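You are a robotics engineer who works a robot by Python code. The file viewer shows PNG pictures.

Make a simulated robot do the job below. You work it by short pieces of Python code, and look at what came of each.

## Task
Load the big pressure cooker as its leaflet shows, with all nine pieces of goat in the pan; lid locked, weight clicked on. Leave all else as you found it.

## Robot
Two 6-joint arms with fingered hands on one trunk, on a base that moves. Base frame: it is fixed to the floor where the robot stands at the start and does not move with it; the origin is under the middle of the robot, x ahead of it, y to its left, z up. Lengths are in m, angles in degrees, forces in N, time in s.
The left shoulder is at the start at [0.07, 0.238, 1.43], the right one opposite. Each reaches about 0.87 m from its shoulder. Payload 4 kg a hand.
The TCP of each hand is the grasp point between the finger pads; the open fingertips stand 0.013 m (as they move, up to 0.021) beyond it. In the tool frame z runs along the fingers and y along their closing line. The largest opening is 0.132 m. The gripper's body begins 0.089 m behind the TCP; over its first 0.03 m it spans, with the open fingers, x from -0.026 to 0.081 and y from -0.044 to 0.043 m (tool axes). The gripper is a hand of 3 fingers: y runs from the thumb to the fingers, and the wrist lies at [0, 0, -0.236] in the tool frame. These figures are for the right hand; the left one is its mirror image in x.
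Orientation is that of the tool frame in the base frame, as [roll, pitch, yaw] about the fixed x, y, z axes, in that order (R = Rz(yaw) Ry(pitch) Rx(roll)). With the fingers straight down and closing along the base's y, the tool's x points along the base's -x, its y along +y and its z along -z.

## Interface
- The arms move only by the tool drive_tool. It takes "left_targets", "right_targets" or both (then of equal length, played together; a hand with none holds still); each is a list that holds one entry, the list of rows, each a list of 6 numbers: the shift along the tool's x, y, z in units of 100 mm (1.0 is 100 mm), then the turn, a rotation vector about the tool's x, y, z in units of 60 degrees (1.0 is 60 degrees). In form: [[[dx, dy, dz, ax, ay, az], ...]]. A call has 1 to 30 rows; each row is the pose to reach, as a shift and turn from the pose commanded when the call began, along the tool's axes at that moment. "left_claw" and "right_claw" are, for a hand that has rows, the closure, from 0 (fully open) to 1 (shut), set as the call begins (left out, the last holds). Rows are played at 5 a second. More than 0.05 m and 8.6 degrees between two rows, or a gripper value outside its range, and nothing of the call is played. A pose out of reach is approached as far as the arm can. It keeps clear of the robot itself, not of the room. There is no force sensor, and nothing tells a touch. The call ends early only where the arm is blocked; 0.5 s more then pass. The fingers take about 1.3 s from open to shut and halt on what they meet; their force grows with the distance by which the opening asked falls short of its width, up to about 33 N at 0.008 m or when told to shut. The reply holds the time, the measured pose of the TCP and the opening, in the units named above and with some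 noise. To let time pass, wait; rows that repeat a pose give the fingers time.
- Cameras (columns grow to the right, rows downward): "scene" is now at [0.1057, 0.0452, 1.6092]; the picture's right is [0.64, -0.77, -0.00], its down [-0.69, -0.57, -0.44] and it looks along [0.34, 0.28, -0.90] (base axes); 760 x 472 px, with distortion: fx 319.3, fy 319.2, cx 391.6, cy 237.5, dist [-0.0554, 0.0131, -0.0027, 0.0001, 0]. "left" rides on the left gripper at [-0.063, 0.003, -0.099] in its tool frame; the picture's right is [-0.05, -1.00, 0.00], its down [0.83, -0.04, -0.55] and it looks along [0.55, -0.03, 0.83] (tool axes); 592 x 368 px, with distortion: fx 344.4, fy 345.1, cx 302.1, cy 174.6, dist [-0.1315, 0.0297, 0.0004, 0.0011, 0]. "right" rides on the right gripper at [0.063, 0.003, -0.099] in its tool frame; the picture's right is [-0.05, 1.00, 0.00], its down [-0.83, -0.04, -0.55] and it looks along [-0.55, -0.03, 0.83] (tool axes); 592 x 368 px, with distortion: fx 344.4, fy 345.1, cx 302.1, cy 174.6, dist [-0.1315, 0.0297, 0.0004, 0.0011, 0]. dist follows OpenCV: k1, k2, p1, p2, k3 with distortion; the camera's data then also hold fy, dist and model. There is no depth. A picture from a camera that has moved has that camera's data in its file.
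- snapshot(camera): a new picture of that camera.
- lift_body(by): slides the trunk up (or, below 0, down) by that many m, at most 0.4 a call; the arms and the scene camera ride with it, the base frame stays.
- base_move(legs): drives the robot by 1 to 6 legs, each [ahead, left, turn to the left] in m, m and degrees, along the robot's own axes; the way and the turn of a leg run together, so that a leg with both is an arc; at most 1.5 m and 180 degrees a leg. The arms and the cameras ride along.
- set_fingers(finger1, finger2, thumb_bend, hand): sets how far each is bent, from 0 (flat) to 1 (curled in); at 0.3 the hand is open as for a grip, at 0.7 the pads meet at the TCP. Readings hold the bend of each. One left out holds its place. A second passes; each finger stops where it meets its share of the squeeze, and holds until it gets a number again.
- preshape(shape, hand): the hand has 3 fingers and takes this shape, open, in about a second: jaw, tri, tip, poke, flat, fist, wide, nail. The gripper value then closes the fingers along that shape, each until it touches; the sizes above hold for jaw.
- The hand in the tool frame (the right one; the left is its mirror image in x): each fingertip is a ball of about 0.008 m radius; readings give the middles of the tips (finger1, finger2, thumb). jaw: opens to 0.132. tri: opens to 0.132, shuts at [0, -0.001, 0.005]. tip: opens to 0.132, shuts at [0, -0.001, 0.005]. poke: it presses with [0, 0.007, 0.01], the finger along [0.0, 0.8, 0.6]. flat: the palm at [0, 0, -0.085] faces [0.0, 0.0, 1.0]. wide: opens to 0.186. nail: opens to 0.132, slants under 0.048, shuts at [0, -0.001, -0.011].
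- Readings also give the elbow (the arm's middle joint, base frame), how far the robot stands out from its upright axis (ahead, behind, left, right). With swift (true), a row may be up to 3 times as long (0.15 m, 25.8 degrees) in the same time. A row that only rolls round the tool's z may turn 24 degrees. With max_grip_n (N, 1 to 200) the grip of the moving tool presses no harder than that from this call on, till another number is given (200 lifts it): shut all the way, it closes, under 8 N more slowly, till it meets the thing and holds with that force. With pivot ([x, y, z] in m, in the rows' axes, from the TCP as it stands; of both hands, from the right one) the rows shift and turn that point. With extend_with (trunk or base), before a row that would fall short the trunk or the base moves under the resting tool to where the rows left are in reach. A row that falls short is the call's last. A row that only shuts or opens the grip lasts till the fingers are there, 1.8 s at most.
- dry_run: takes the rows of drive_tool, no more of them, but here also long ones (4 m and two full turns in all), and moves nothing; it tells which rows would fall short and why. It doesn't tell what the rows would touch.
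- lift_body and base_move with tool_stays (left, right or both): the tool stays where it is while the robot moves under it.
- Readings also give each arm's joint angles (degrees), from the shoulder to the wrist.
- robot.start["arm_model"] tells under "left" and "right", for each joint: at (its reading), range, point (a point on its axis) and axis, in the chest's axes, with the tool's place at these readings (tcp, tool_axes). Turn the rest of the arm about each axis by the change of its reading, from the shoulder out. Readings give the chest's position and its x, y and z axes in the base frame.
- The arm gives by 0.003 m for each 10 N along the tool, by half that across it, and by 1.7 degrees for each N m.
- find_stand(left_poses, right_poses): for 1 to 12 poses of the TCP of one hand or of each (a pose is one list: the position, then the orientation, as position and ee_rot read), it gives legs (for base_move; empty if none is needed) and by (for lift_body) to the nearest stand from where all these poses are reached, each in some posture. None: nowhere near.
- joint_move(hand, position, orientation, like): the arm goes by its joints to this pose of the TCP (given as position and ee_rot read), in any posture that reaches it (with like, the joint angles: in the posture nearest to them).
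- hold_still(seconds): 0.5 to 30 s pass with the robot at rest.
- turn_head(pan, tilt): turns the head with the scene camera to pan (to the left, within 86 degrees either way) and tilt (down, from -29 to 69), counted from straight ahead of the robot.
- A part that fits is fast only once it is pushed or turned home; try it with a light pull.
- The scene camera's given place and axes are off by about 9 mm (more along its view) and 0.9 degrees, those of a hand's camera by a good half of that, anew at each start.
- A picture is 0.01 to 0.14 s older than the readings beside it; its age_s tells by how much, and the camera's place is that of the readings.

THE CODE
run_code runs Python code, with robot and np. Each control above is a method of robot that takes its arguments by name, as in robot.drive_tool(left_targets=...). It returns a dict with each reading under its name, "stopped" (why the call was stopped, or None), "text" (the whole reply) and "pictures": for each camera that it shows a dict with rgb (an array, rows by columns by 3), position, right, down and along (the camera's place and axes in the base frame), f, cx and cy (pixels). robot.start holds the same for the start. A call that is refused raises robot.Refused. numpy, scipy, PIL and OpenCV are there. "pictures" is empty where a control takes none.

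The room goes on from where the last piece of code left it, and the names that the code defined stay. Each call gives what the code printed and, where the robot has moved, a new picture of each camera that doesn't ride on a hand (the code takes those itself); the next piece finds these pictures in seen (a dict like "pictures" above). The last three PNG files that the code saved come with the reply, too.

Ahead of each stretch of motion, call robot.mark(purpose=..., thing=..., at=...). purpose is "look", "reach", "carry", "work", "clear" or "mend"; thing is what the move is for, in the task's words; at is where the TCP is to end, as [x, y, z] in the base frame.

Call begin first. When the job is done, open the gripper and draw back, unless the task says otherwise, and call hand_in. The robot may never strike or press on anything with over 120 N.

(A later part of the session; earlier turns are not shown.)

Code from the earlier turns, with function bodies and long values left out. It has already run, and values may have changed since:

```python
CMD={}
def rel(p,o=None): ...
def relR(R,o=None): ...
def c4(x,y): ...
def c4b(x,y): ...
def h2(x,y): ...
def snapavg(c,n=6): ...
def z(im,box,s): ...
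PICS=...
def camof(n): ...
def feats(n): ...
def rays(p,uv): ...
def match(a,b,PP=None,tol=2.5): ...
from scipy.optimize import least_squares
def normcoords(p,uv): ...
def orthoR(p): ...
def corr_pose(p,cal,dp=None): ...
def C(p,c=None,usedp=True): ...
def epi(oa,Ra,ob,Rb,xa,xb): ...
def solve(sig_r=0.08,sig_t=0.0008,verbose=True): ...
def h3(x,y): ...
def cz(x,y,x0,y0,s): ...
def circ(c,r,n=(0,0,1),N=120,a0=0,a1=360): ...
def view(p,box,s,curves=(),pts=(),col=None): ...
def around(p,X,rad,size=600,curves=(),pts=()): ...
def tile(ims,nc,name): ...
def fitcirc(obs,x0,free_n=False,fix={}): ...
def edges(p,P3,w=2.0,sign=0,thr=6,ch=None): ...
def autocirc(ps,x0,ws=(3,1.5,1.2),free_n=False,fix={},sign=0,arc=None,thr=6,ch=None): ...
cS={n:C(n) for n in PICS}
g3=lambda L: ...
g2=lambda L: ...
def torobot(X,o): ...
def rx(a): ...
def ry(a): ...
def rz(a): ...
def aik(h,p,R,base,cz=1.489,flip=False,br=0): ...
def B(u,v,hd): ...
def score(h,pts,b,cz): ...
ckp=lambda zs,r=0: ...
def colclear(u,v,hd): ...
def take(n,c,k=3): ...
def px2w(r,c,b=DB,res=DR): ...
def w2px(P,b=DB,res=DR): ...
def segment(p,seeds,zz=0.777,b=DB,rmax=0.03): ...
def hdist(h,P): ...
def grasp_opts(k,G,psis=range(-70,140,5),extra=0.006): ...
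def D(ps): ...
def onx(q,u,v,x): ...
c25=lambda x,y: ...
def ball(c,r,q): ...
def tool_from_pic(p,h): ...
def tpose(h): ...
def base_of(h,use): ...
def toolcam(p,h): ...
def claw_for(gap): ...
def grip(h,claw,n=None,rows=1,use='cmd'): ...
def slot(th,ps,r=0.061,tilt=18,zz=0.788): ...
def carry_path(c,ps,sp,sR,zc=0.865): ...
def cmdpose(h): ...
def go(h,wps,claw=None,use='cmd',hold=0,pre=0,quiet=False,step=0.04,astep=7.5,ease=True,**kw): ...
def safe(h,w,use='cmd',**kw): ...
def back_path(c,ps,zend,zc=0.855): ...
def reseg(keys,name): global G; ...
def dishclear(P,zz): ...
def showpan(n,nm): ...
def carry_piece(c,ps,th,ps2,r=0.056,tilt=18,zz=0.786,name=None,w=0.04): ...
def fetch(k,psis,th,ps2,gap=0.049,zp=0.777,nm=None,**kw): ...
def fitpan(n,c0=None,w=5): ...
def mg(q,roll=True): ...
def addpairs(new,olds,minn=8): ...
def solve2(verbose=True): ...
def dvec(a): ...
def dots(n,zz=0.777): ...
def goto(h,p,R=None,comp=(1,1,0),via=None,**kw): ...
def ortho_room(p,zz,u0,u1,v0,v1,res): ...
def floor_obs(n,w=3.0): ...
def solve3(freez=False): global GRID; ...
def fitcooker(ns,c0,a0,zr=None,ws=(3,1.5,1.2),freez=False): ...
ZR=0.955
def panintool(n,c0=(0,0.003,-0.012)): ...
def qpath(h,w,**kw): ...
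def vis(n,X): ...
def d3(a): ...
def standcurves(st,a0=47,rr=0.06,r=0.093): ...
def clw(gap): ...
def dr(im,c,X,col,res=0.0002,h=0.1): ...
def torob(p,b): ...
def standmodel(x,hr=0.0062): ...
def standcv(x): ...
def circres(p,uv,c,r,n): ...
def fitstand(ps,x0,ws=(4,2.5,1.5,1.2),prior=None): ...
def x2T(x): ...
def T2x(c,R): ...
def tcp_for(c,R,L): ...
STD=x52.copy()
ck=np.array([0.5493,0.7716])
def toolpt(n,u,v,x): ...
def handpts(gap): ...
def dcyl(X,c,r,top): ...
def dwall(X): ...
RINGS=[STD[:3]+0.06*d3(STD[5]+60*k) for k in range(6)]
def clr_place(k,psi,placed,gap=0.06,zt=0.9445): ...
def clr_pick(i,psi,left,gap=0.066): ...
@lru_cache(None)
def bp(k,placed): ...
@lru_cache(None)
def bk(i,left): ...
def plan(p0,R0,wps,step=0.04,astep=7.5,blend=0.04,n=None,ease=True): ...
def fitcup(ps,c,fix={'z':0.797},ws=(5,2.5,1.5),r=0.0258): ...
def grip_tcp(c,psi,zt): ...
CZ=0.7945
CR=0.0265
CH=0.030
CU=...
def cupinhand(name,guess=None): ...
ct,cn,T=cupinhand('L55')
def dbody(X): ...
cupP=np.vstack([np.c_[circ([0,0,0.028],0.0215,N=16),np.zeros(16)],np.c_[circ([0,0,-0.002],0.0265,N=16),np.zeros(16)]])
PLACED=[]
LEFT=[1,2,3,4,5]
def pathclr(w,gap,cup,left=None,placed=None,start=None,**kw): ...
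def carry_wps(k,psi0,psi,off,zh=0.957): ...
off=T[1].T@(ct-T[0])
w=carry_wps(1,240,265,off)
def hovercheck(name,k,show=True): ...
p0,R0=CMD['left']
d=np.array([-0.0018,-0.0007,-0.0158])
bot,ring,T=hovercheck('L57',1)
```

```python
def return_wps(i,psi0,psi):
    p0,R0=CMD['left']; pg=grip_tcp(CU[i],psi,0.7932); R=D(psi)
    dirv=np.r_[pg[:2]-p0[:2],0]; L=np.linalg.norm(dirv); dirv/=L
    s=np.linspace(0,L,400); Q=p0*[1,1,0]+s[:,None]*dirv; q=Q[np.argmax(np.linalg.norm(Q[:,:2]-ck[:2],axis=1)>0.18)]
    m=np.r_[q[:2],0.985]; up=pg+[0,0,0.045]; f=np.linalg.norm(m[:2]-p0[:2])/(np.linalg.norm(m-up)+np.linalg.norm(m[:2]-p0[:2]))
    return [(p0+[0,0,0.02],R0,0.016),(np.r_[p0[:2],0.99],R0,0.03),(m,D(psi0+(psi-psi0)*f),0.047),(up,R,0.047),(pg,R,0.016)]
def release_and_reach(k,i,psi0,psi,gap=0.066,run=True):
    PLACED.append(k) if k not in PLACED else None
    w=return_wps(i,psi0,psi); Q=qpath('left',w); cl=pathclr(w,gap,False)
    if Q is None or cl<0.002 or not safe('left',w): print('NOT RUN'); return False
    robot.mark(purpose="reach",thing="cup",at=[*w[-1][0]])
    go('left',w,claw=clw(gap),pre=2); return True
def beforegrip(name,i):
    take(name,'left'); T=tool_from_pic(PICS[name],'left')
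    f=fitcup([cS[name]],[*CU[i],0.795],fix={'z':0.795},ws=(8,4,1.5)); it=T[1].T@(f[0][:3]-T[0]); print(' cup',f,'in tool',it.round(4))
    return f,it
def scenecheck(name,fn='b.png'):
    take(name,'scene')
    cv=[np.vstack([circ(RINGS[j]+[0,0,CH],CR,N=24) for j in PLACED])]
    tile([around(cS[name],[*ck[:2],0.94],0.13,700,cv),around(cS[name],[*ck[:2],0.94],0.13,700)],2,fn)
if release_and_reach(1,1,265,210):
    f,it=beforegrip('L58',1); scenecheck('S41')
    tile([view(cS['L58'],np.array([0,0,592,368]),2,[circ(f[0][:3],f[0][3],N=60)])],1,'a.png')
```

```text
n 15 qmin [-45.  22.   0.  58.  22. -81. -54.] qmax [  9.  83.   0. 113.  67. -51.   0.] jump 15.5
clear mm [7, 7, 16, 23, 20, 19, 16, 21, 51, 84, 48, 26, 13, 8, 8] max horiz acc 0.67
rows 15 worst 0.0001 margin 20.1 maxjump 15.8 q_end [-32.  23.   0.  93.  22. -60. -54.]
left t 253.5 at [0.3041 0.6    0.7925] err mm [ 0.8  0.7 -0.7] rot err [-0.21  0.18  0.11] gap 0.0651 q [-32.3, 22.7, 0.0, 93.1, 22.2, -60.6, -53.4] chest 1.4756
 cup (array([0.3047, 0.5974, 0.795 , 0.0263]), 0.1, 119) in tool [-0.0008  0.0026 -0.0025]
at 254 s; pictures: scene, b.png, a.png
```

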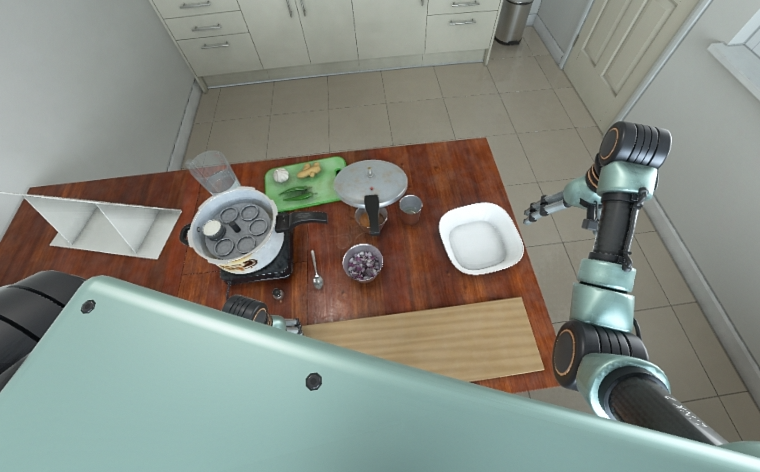

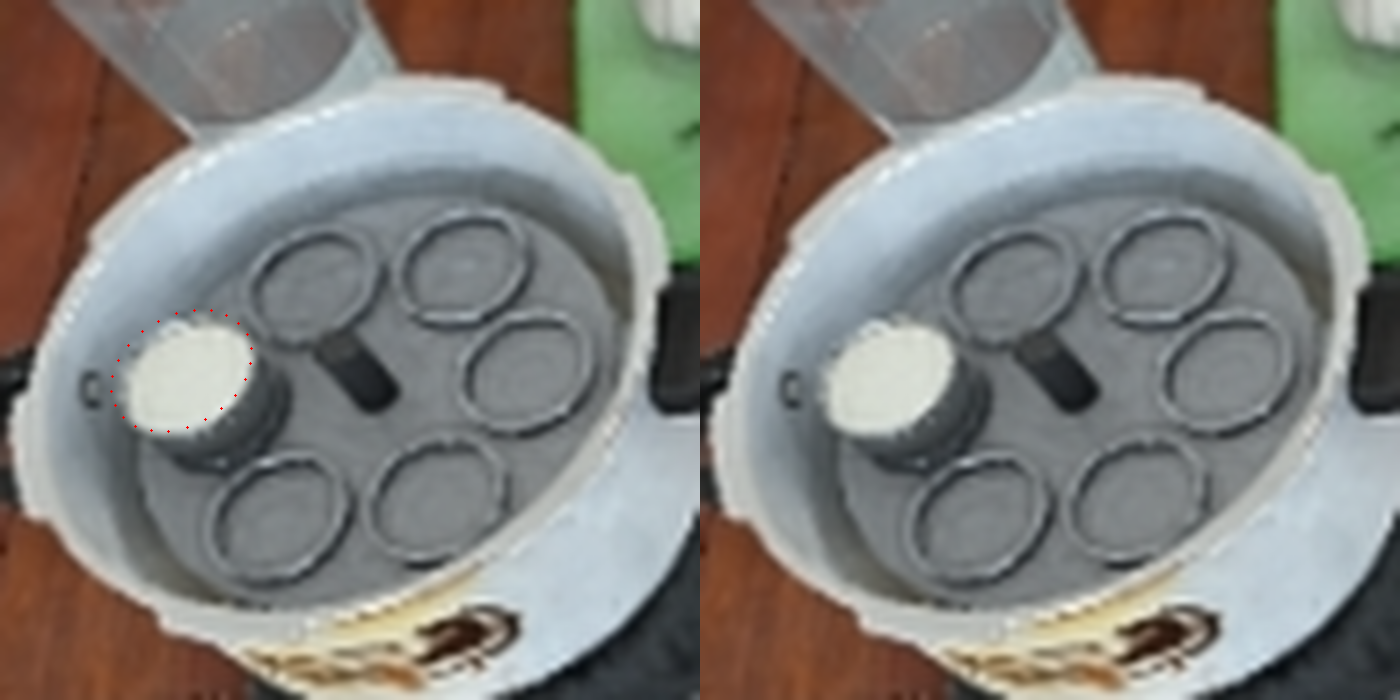

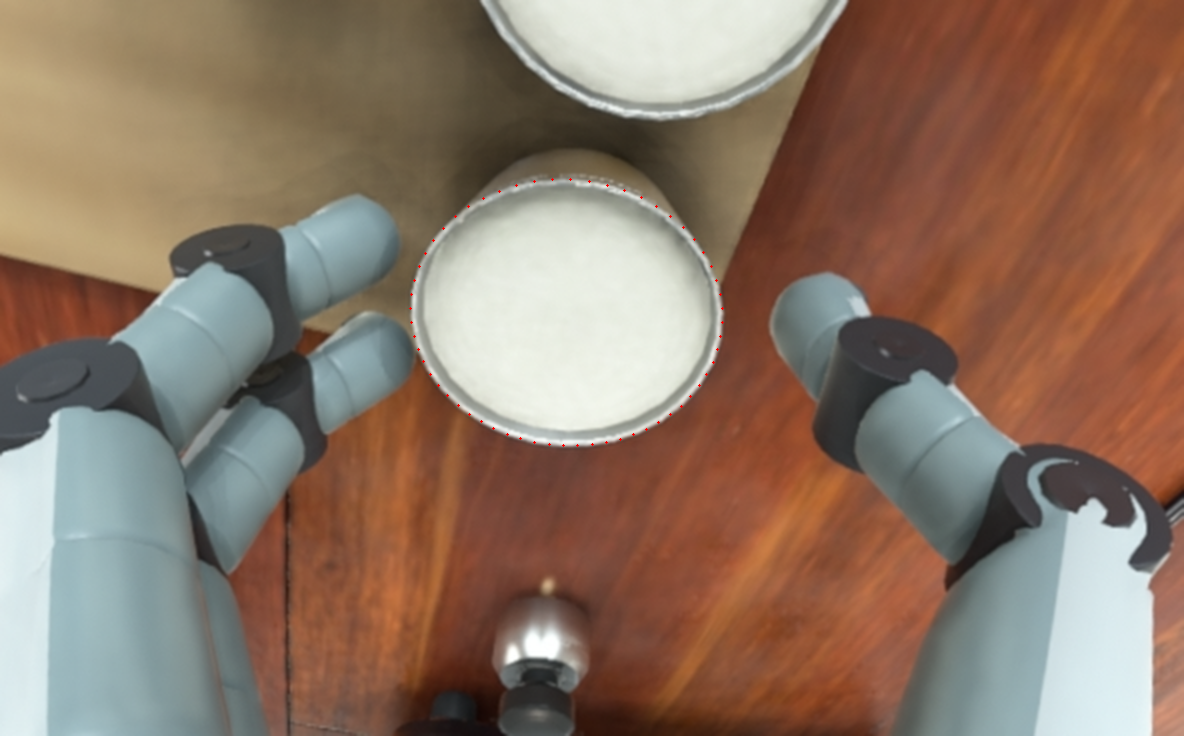

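```python
MW=np.array([0.437,0.622])
def carry_wps(k,psi0,psi,off,zh=0.955):
    p0,R0=CMD['left']; R=D(psi); tgt=np.array([*RINGS[k][:2],0])-(R@off)*[1,1,0]
    up=p0+[0,0,0.045]; m=np.r_[MW,1.0]; f=np.linalg.norm(m-up)/(np.linalg.norm(m-up)+np.linalg.norm(m[:2]-tgt[:2]))
    return [(up,R0,0.022),(m,D(psi0+(psi-psi0)*f)),(tgt+[0,0,1.005],R),(tgt+[0,0,zh],R,0.018)]
def return_wps(i,psi0,psi):
    p0,R0=CMD['left']; pg=grip_tcp(CU[i],psi,0.7935); R=D(psi)
    m=np.r_[MW,0.985]; up=pg+[0,0,0.045]; f=np.linalg.norm(m[:2]-p0[:2])/(np.linalg.norm(m-up)+np.linalg.norm(m[:2]-p0[:2]))
    return [(p0+[0,0,0.02],R0,0.016),(np.r_[p0[:2],0.99],R0,0.03),(m,D(psi0+(psi-psi0)*f),0.047),(up,R,0.047),(pg,R,0.016)]
def grip_and_carry(i,k,psi0,psi,n1,n2,zh=0.955):
    o=grip('left',1.0,10); take(n1,'left'); ct,cn,T=cupinhand(n1); off=T[1].T@(ct-T[0])
    if not(0.037<o['left_finger_gap']<0.047) or np.degrees(np.arccos(cn[2]))>3: print('GRIP ODD'); return None
    if i in LEFT: LEFT.remove(i)
    w=carry_wps(k,psi0,psi,off+[0.0004,0.0005,0],zh); Q=qpath('left',w,ease=3); cl=pathclr(w,0.045,True,ease=3)
    if Q is None or cl<0.002 or not safe('left',w): print('NOT RUN'); return None
    robot.mark(purpose="carry",thing="cup",at=[*RINGS[k][:2],0.941])
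    go('left',w,ease=3); return hovercheck(n2,k)
r=grip_and_carry(1,0,210,210,'L59','L60')
```

```text
grip: t 255.0 gap 0.0413 tips [[-0.0122, 0.0298, 0.0046], [0.0123, 0.0286, 0.0048], [0.0004, -0.0304, 0.0036]] 
 cup top [0.304  0.6001 0.7942] tilt deg [-0.4 -0.2] in tool [-0.0002  0.     -0.0015] res 0.11 119
n 20 qmin [-35.  23.   0.  43.  22. -88. -84.] qmax [ 27.  53.   0. 115.  52. -61. -37.] jump 10.2
clear mm [11, 13, 17, 24, 50, 83, 80, 60, 38, 16, 16, 19, 27, 25, 23, 22, 14, 11, 12, 11] max horiz acc 0.28
rows 18 worst 0.0001 margin 26.9 maxjump 12.3 q_end [ 27.  41.   0.  42.  36. -79. -84.]
left t 260.1 at [0.5883 0.8204 0.9551] err mm [-0.9  0.9  0.1] rot err [0.05 0.1  0.13] gap 0.0404 q [24.9, 41.7, 0.0, 45.8, 37.7, -80.1, -82.7] chest 1.4756
 cup top [0.5905 0.8202 0.9526] tilt deg [-4.6  1.8] in tool [0.0018 0.0013 0.0025] res 0.27 82
 stand [ 0.5476  0.775   0.9157  0.0117  0.0151 46.8774] 0.22 104
 bottom-ring mm [4.4 0.5 7.1]  vs stored [3.3 0.1 9.1]
at 260 s; pictures: scene, a.png
```

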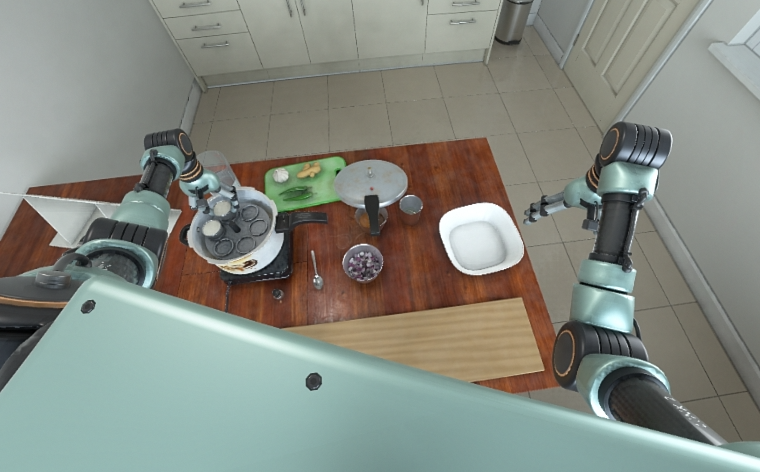

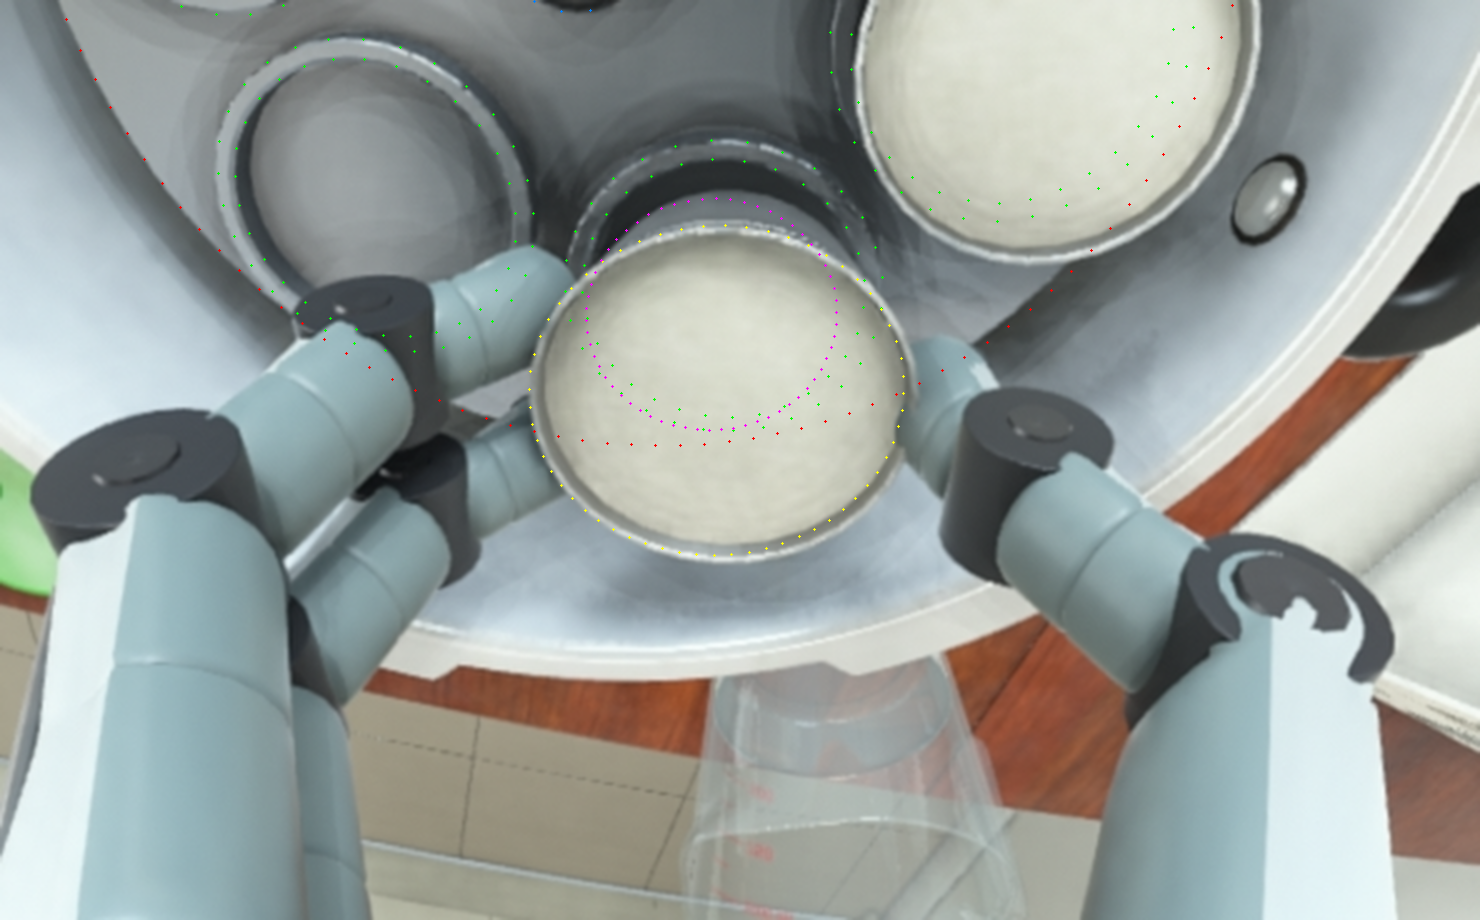

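```python
def cupinhand(name,guess=None):
    T=tool_from_pic(PICS[name],'left'); res=[]
    for gx in (-0.0008,0.0003,0.0014):
      for gz in (-0.003,-0.0015):
        g=T[0]+T[1]@np.array([gx,0.0004,gz])
        x,m,N=autocirc([cS[name]],(*g,CR,0,0),ws=(2.5,1.5,1.2),fix={'r':CR},free_n=True,sign=-1,ch=2,thr=10); res.append((N/(m+0.1),x,m,N))
    _,x,m,N=max(res,key=lambda r:r[0])
    n=np.array([x[4],x[5],1]); n/=np.linalg.norm(n)
    print(' cup top',x[:3].round(4),'tilt deg',np.degrees(x[4:6]).round(1),'in tool',(T[1].T@(x[:3]-T[0])).round(4),'res',m,N)
    return x[:3],n,T
def fitstand_xy(p,x0,ws=(3,2,1.5,1.2),skip=()):
    x=np.array(x0,float)
    for w in ws:
        cs,n=standmodel(x); obs=[]
        for i,(c,r) in enumerate(cs):
            if i>0 and (i-1)//2 in skip: continue
            e=edges(p,circ(c,r,n,N=120 if i==0 else 40),w,0 if i==0 else (1 if i%2 else -1),6)
            if len(e)>2: obs.append((e,i))
        def f(y):
            cs,n=standmodel(np.r_[y,x0[3:]]); return np.concatenate([circres(p,e,*cs[i],n) for e,i in obs]+[(y-x0[:3])*np.array([300,300,1500])])
        s=least_squares(f,x[:3],loss='cauchy',f_scale=0.6,x_scale=.001); x[:3]=s.x
    return x,np.median(abs(s.fun)).round(2),len(s.fun)
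def hovercheck(name,k,show=True,new=True):
    if new: take(name,'left')
    ct,cn,T=cupinhand(name)
    xs,m,N=fitstand_xy(cS[name],STD,skip=PLACED); c,R=x2T(xs); ring=c+R@(0.06*d3(60*k))
    bot=ct-CH*cn; print(' stand',xs[:3].round(4),m,N); print(' bottom-ring mm',((bot-ring)*1000).round(1),' vs stored',((bot-RINGS[k])*1000).round(1))
    if show: tile([view(cS[name],np.array([0,0,592,368]),2.5,standcv(xs)+[circ(ct,CR,cn,N=60),circ(bot,0.0215,cn,N=60)])],1,'a.png')
    return bot,ring,T
bot,ring,T=hovercheck('L60',0,new=False)
```

```text
cup top [0.5886 0.82   0.957 ] tilt deg [-1.  -0.9] in tool [ 0.      0.0005 -0.0018] res 0.1 98
 stand [0.5481 0.7749 0.9135] 0.32 90
 bottom-ring mm [-0.1  1.8 13.3]  vs stored [-0.6  1.3 13.4]
at 260 s; pictures: a.png
```

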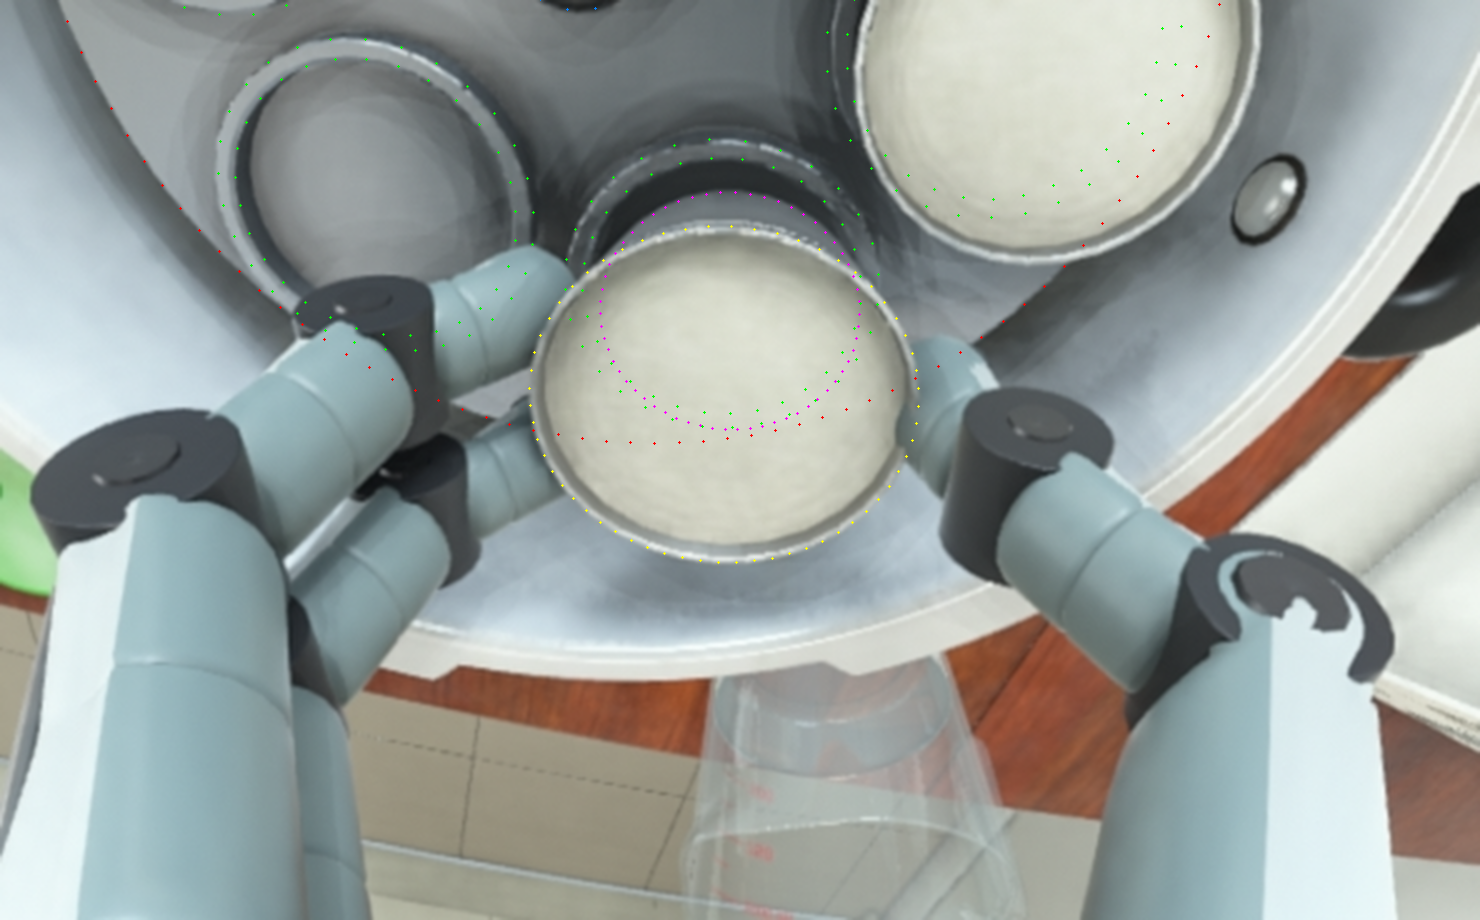

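```python
def lower(bot,ring,T,name,k,gain=0.5):
    p0,R0=CMD['left']; e=bot-ring; trk=T[0]-p0
    d=np.r_[-(e[:2]-gain*trk[:2]),-(e[2]-0.5*trk[2])-0.0003]; print(' move mm',(d*1000).round(1))
    go('left',[(p0+d*[1,1,0.4],R0,0.007),(p0+d,R0,0.005)])
    bot,ring,T=hovercheck(name,k); e=bot-ring
    return np.linalg.norm(e[:2])<0.003 and e[2]<0.002
ok=lower(bot,ring,T,'L61',0)
if ok and release_and_reach(0,3,210,245):
    f,it=beforegrip('L62',3); scenecheck('S42')
    tile([view(cS['L62'],np.array([0,0,592,368]),2,[circ(f[0][:3],f[0][3],N=60)])],1,'c.png')
```

```text
move mm [ -0.4  -1.4 -13.5]
left t 261.2 at [0.589  0.8187 0.9406] err mm [ 0.1  0.6 -0.9] rot err [-0.05  0.18  0.14] gap 0.0404 q [26.2, 40.3, 0.0, 42.1, 36.5, -77.8, -84.0] chest 1.4756
 cup top [0.5892 0.8183 0.9425] tilt deg [-0.9 -0.9] in tool [ 0.      0.0005 -0.0019] res 0.1 113
 stand [0.5482 0.7752 0.9124] 0.31 79
 bottom-ring mm [ 0.4 -0.2 -0.1]  vs stored [ 0.  -0.4 -1.1]
n 18 qmin [-45.  19.   0.  41.  17. -87. -85.] qmax [ 28.  50.   0. 116.  50. -57. -12.] jump 13.2
clear mm [7, 7, 15, 27, 32, 23, 19, 19, 40, 65, 86, 96, 64, 40, 24, 12, 7, 7] max horiz acc 0.61
rows 17 worst 0.0001 margin 21.0 maxjump 14.3 q_end [-41.  19.   0.  98.  17. -56. -17.]
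left t 267.1 at [0.2443 0.5784 0.7935] err mm [ 0.8  1.3 -0. ] rot err [-0.18  0.13 -0.25] gap 0.0657 q [-41.2, 19.6, 0.0, 98.2, 17.7, -56.6, -16.9] chest 1.4754
 cup (array([0.2457, 0.5757, 0.795 , 0.0263]), 0.1, 120) in tool [-0.0019  0.0024 -0.0015]
at 267 s; pictures: scene, a.png, b.png, c.png
```

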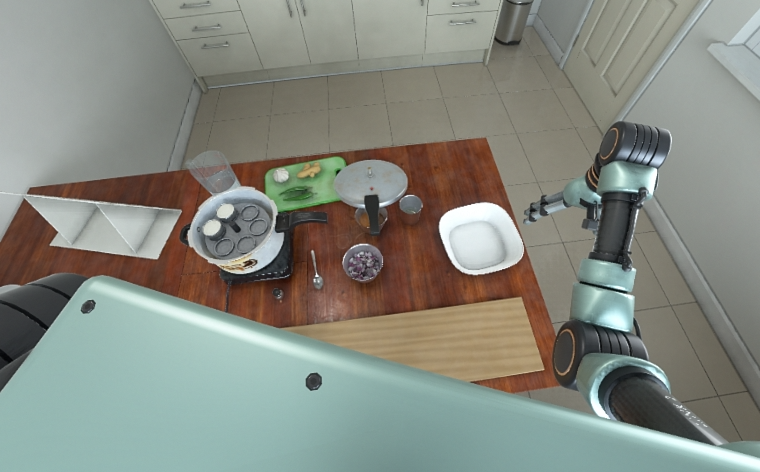

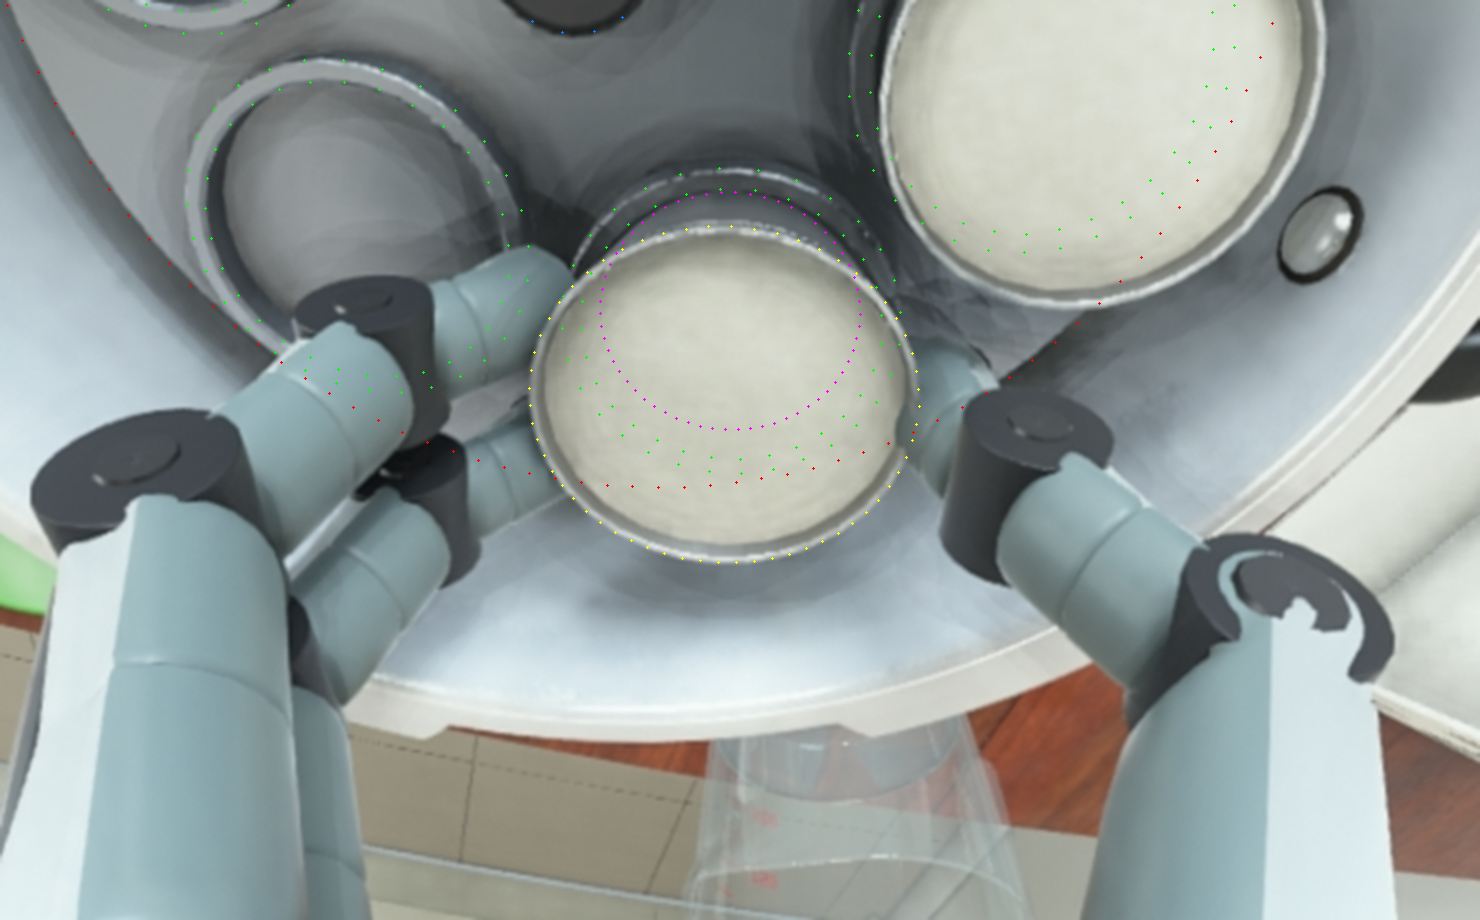

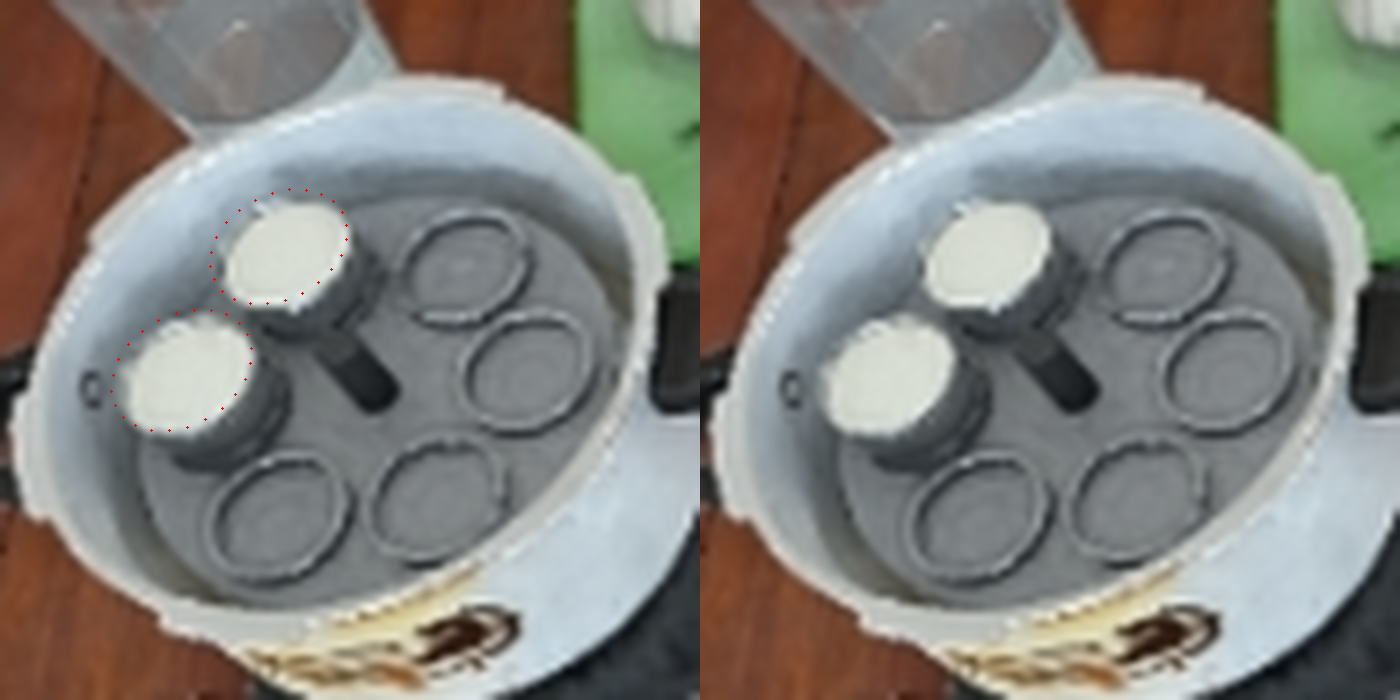

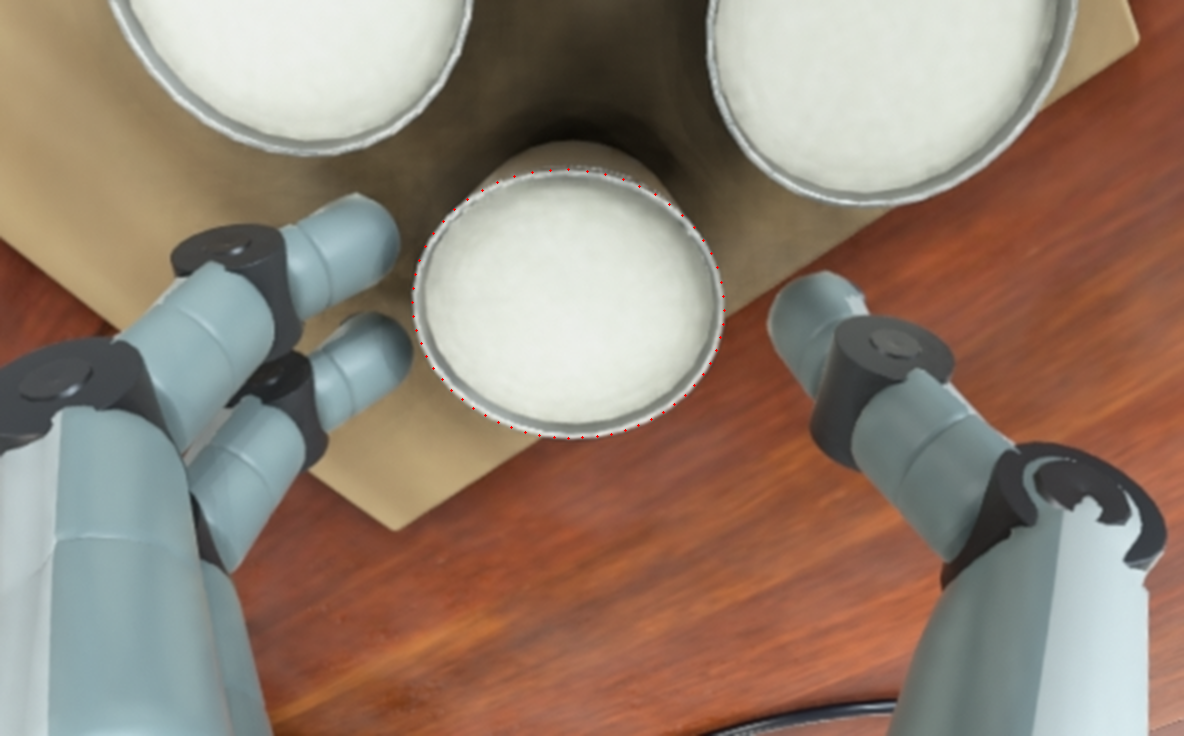

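```python
for i in (2,5):
    f2=fitcup([cS['L62']],[*CU[i],0.795],fix={'z':0.795,'r':0.0264},ws=(8,4,1.5)); print(i,f2); CU[i]=f2[0][:2]
def grip_and_carry(i,k,psi0,psi,n1,n2,it,zh=0.955,dz=0.0):
    p0,R0=CMD['left']; sh=np.array([it[0],it[1]-0.0003,0])*0.6
    o=go('left',[(p0+R0@sh+[0,0,dz],R0)],claw=1.0,max_grip_n=10,hold=3)
    take(n1,'left'); ct,cn,T=cupinhand(n1); off=T[1].T@(ct-T[0])
    if not(0.037<o['left_finger_gap']<0.048) or np.degrees(np.arccos(cn[2]))>3: print('GRIP ODD'); return None
    if i in LEFT: LEFT.remove(i)
    w=carry_wps(k,psi0,psi,off+[0.0004,0.0005,0],zh); Q=qpath('left',w,ease=3); cl=pathclr(w,0.045,True,ease=3)
    if Q is None or cl<0.002 or not safe('left',w): print('NOT RUN'); return None
    robot.mark(purpose="carry",thing="cup",at=[*RINGS[k][:2],0.941])
    go('left',w,ease=3); return hovercheck(n2,k)
r=grip_and_carry(3,2,245,190,'L63','L64',it)
```

```text
2 (array([0.2589, 0.5101, 0.795 , 0.0264]), 0.18, 54)
5 (array([0.1851, 0.5497, 0.795 , 0.0264]), 0.28, 63)
left t 268.4 at [0.2454 0.5766 0.7938] err mm [1.2 1.1 0.3] rot err [-0.18  0.19 -0.29] gap 0.0395 q [-41.0, 19.3, 0.0, 98.2, 17.5, -56.8, -16.9] chest 1.4754
 cup top [0.2456 0.5761 0.795 ] tilt deg [ 0.  -0.2] in tool [-0.0004  0.0005 -0.0011] res 0.1 117
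n 19 qmin [-44.  19.   0.  78.  17. -83. -85.] qmax [ -7.  64.   0. 117.  63. -58. -14.] jump 10.7
clear mm [7, 8, 13, 22, 40, 67, 99, 92, 69, 43, 19, 17, 19, 20, 27, 15, 12, 12, 12] max horiz acc 0.29
rows 18 worst 0.0001 margin 21.3 maxjump 11.0 q_end [ -7.  54.   0.  77.  56. -76. -85.]
left t 273.2 at [0.4918 0.7886 0.9554] err mm [ 1.8 -1.5  0.4] rot err [-0.04  0.12 -0.09] gap 0.0408 q [-8.2, 54.7, 0.0, 79.1, 56.5, -75.5, -84.0] chest 1.4756
 cup top [0.492  0.7873 0.9568] tilt deg [-0.4 -0.6] in tool [-0.0001  0.0014 -0.0015] res 0.15 103
 stand [0.5488 0.7735 0.9151] 0.39 151
 bottom-ring mm [ 1.9  0.4 11.9]  vs stored [ 2.1 -1.6 13.3]
at 273 s; pictures: scene, a.png
```

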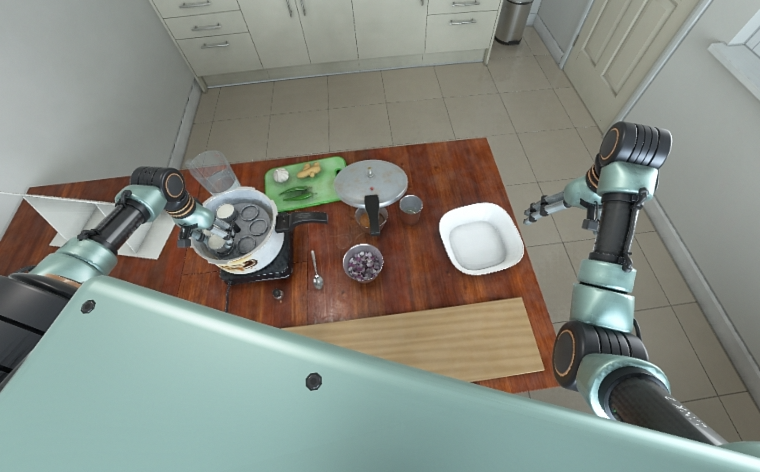

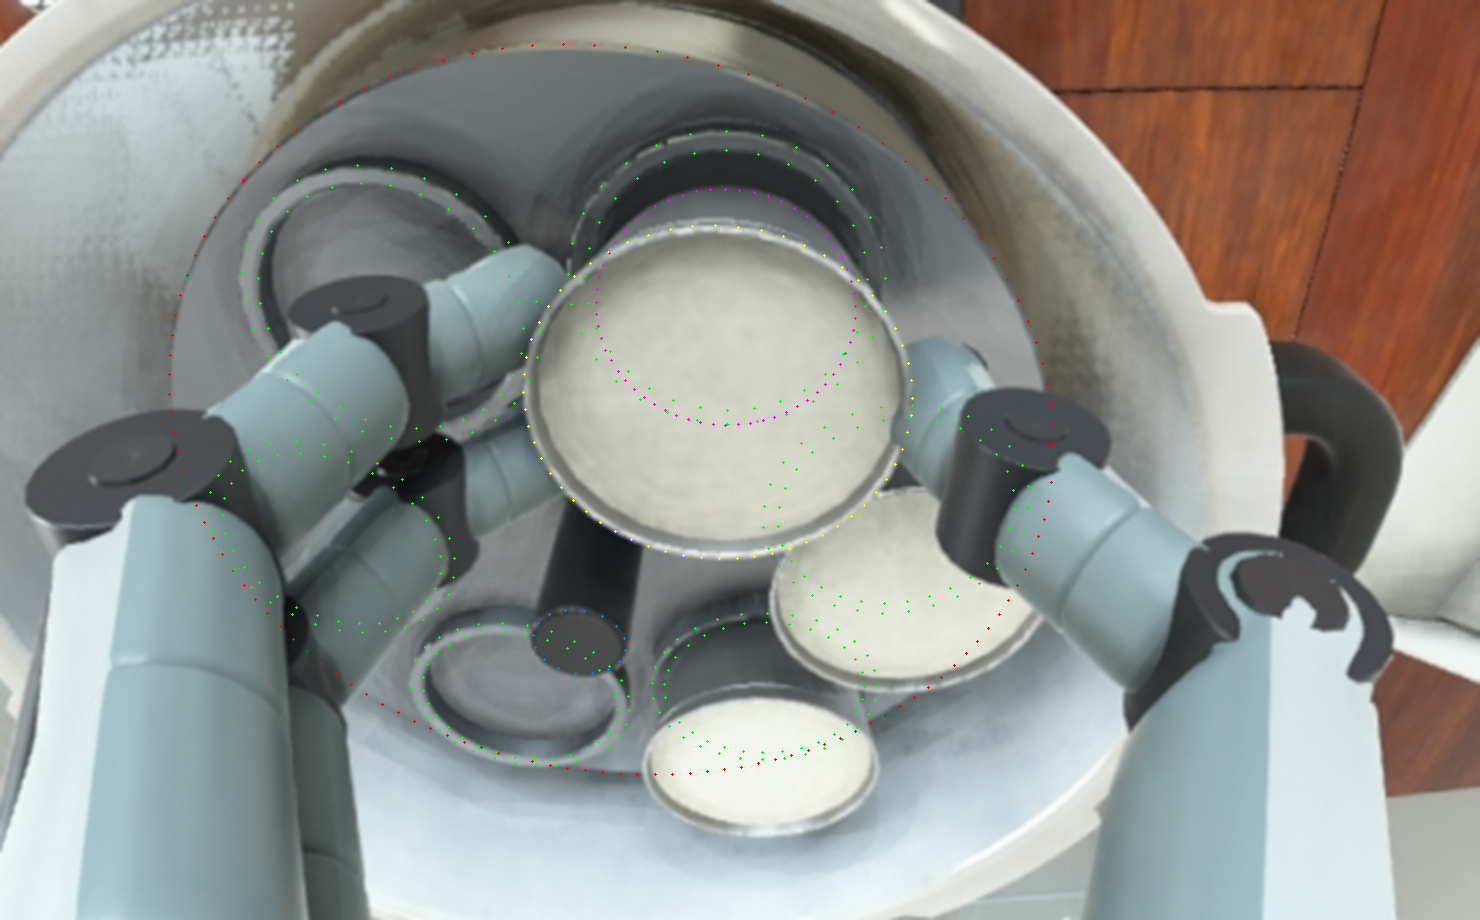

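```python
bot,ring,T=r; ring=ring.copy(); ring[2]=0.914
ok=lower(bot,ring,T,'L65',2,gain=0.6)
if ok and release_and_reach(2,2,190,225,gap=0.064):
    f,it=beforegrip('L66',2); scenecheck('S43')
    tile([view(cS['L66'],np.array([0,0,592,368]),2,[circ(f[0][:3],f[0][3],N=60)])],1,'c.png')
```

```text
move mm [ -0.8  -1.2 -13. ]
left t 274.3 at [0.491  0.7879 0.942 ] err mm [ 1.8 -0.9 -0.1] rot err [-0.    0.02 -0.04] gap 0.0408 q [-7.3, 52.5, 0.0, 77.2, 54.5, -75.0, -85.3] chest 1.4756
 cup top [0.4911 0.7866 0.9437] tilt deg [-0.3 -0.8] in tool [-0.0002  0.0013 -0.0018] res 0.15 110
 stand [0.5488 0.774  0.9137] 0.4 163
 bottom-ring mm [ 0.8 -0.7  0.2]  vs stored [ 1.1 -2.1  0.1]
n 16 qmin [-41.   7.   0.  77.   6. -86. -85.] qmax [ -7.  61.   0. 117.  60. -62. -37.] jump 10.7
clear mm [6, 6, 16, 22, 20, 19, 28, 60, 95, 112, 75, 44, 25, 12, 7, 7] max horiz acc 0.66
rows 16 worst 0.0001 margin 25.2 maxjump 10.6 q_end [-38.   7.   0.  99.   6. -62. -38.]
left t 279.7 at [0.2601 0.5109 0.7924] err mm [ 2.   0.  -1.1] rot err [-0.07  0.26  0.05] gap 0.0636 q [-37.8, 6.9, 0.0, 99.7, 6.3, -62.0, -38.4] chest 1.4764
 cup (array([0.26  , 0.5123, 0.795 , 0.026 ]), 0.11, 120) in tool [ 0.0009 -0.0011 -0.0026]
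at 280 s; pictures: scene, a.png, b.png, c.png
```

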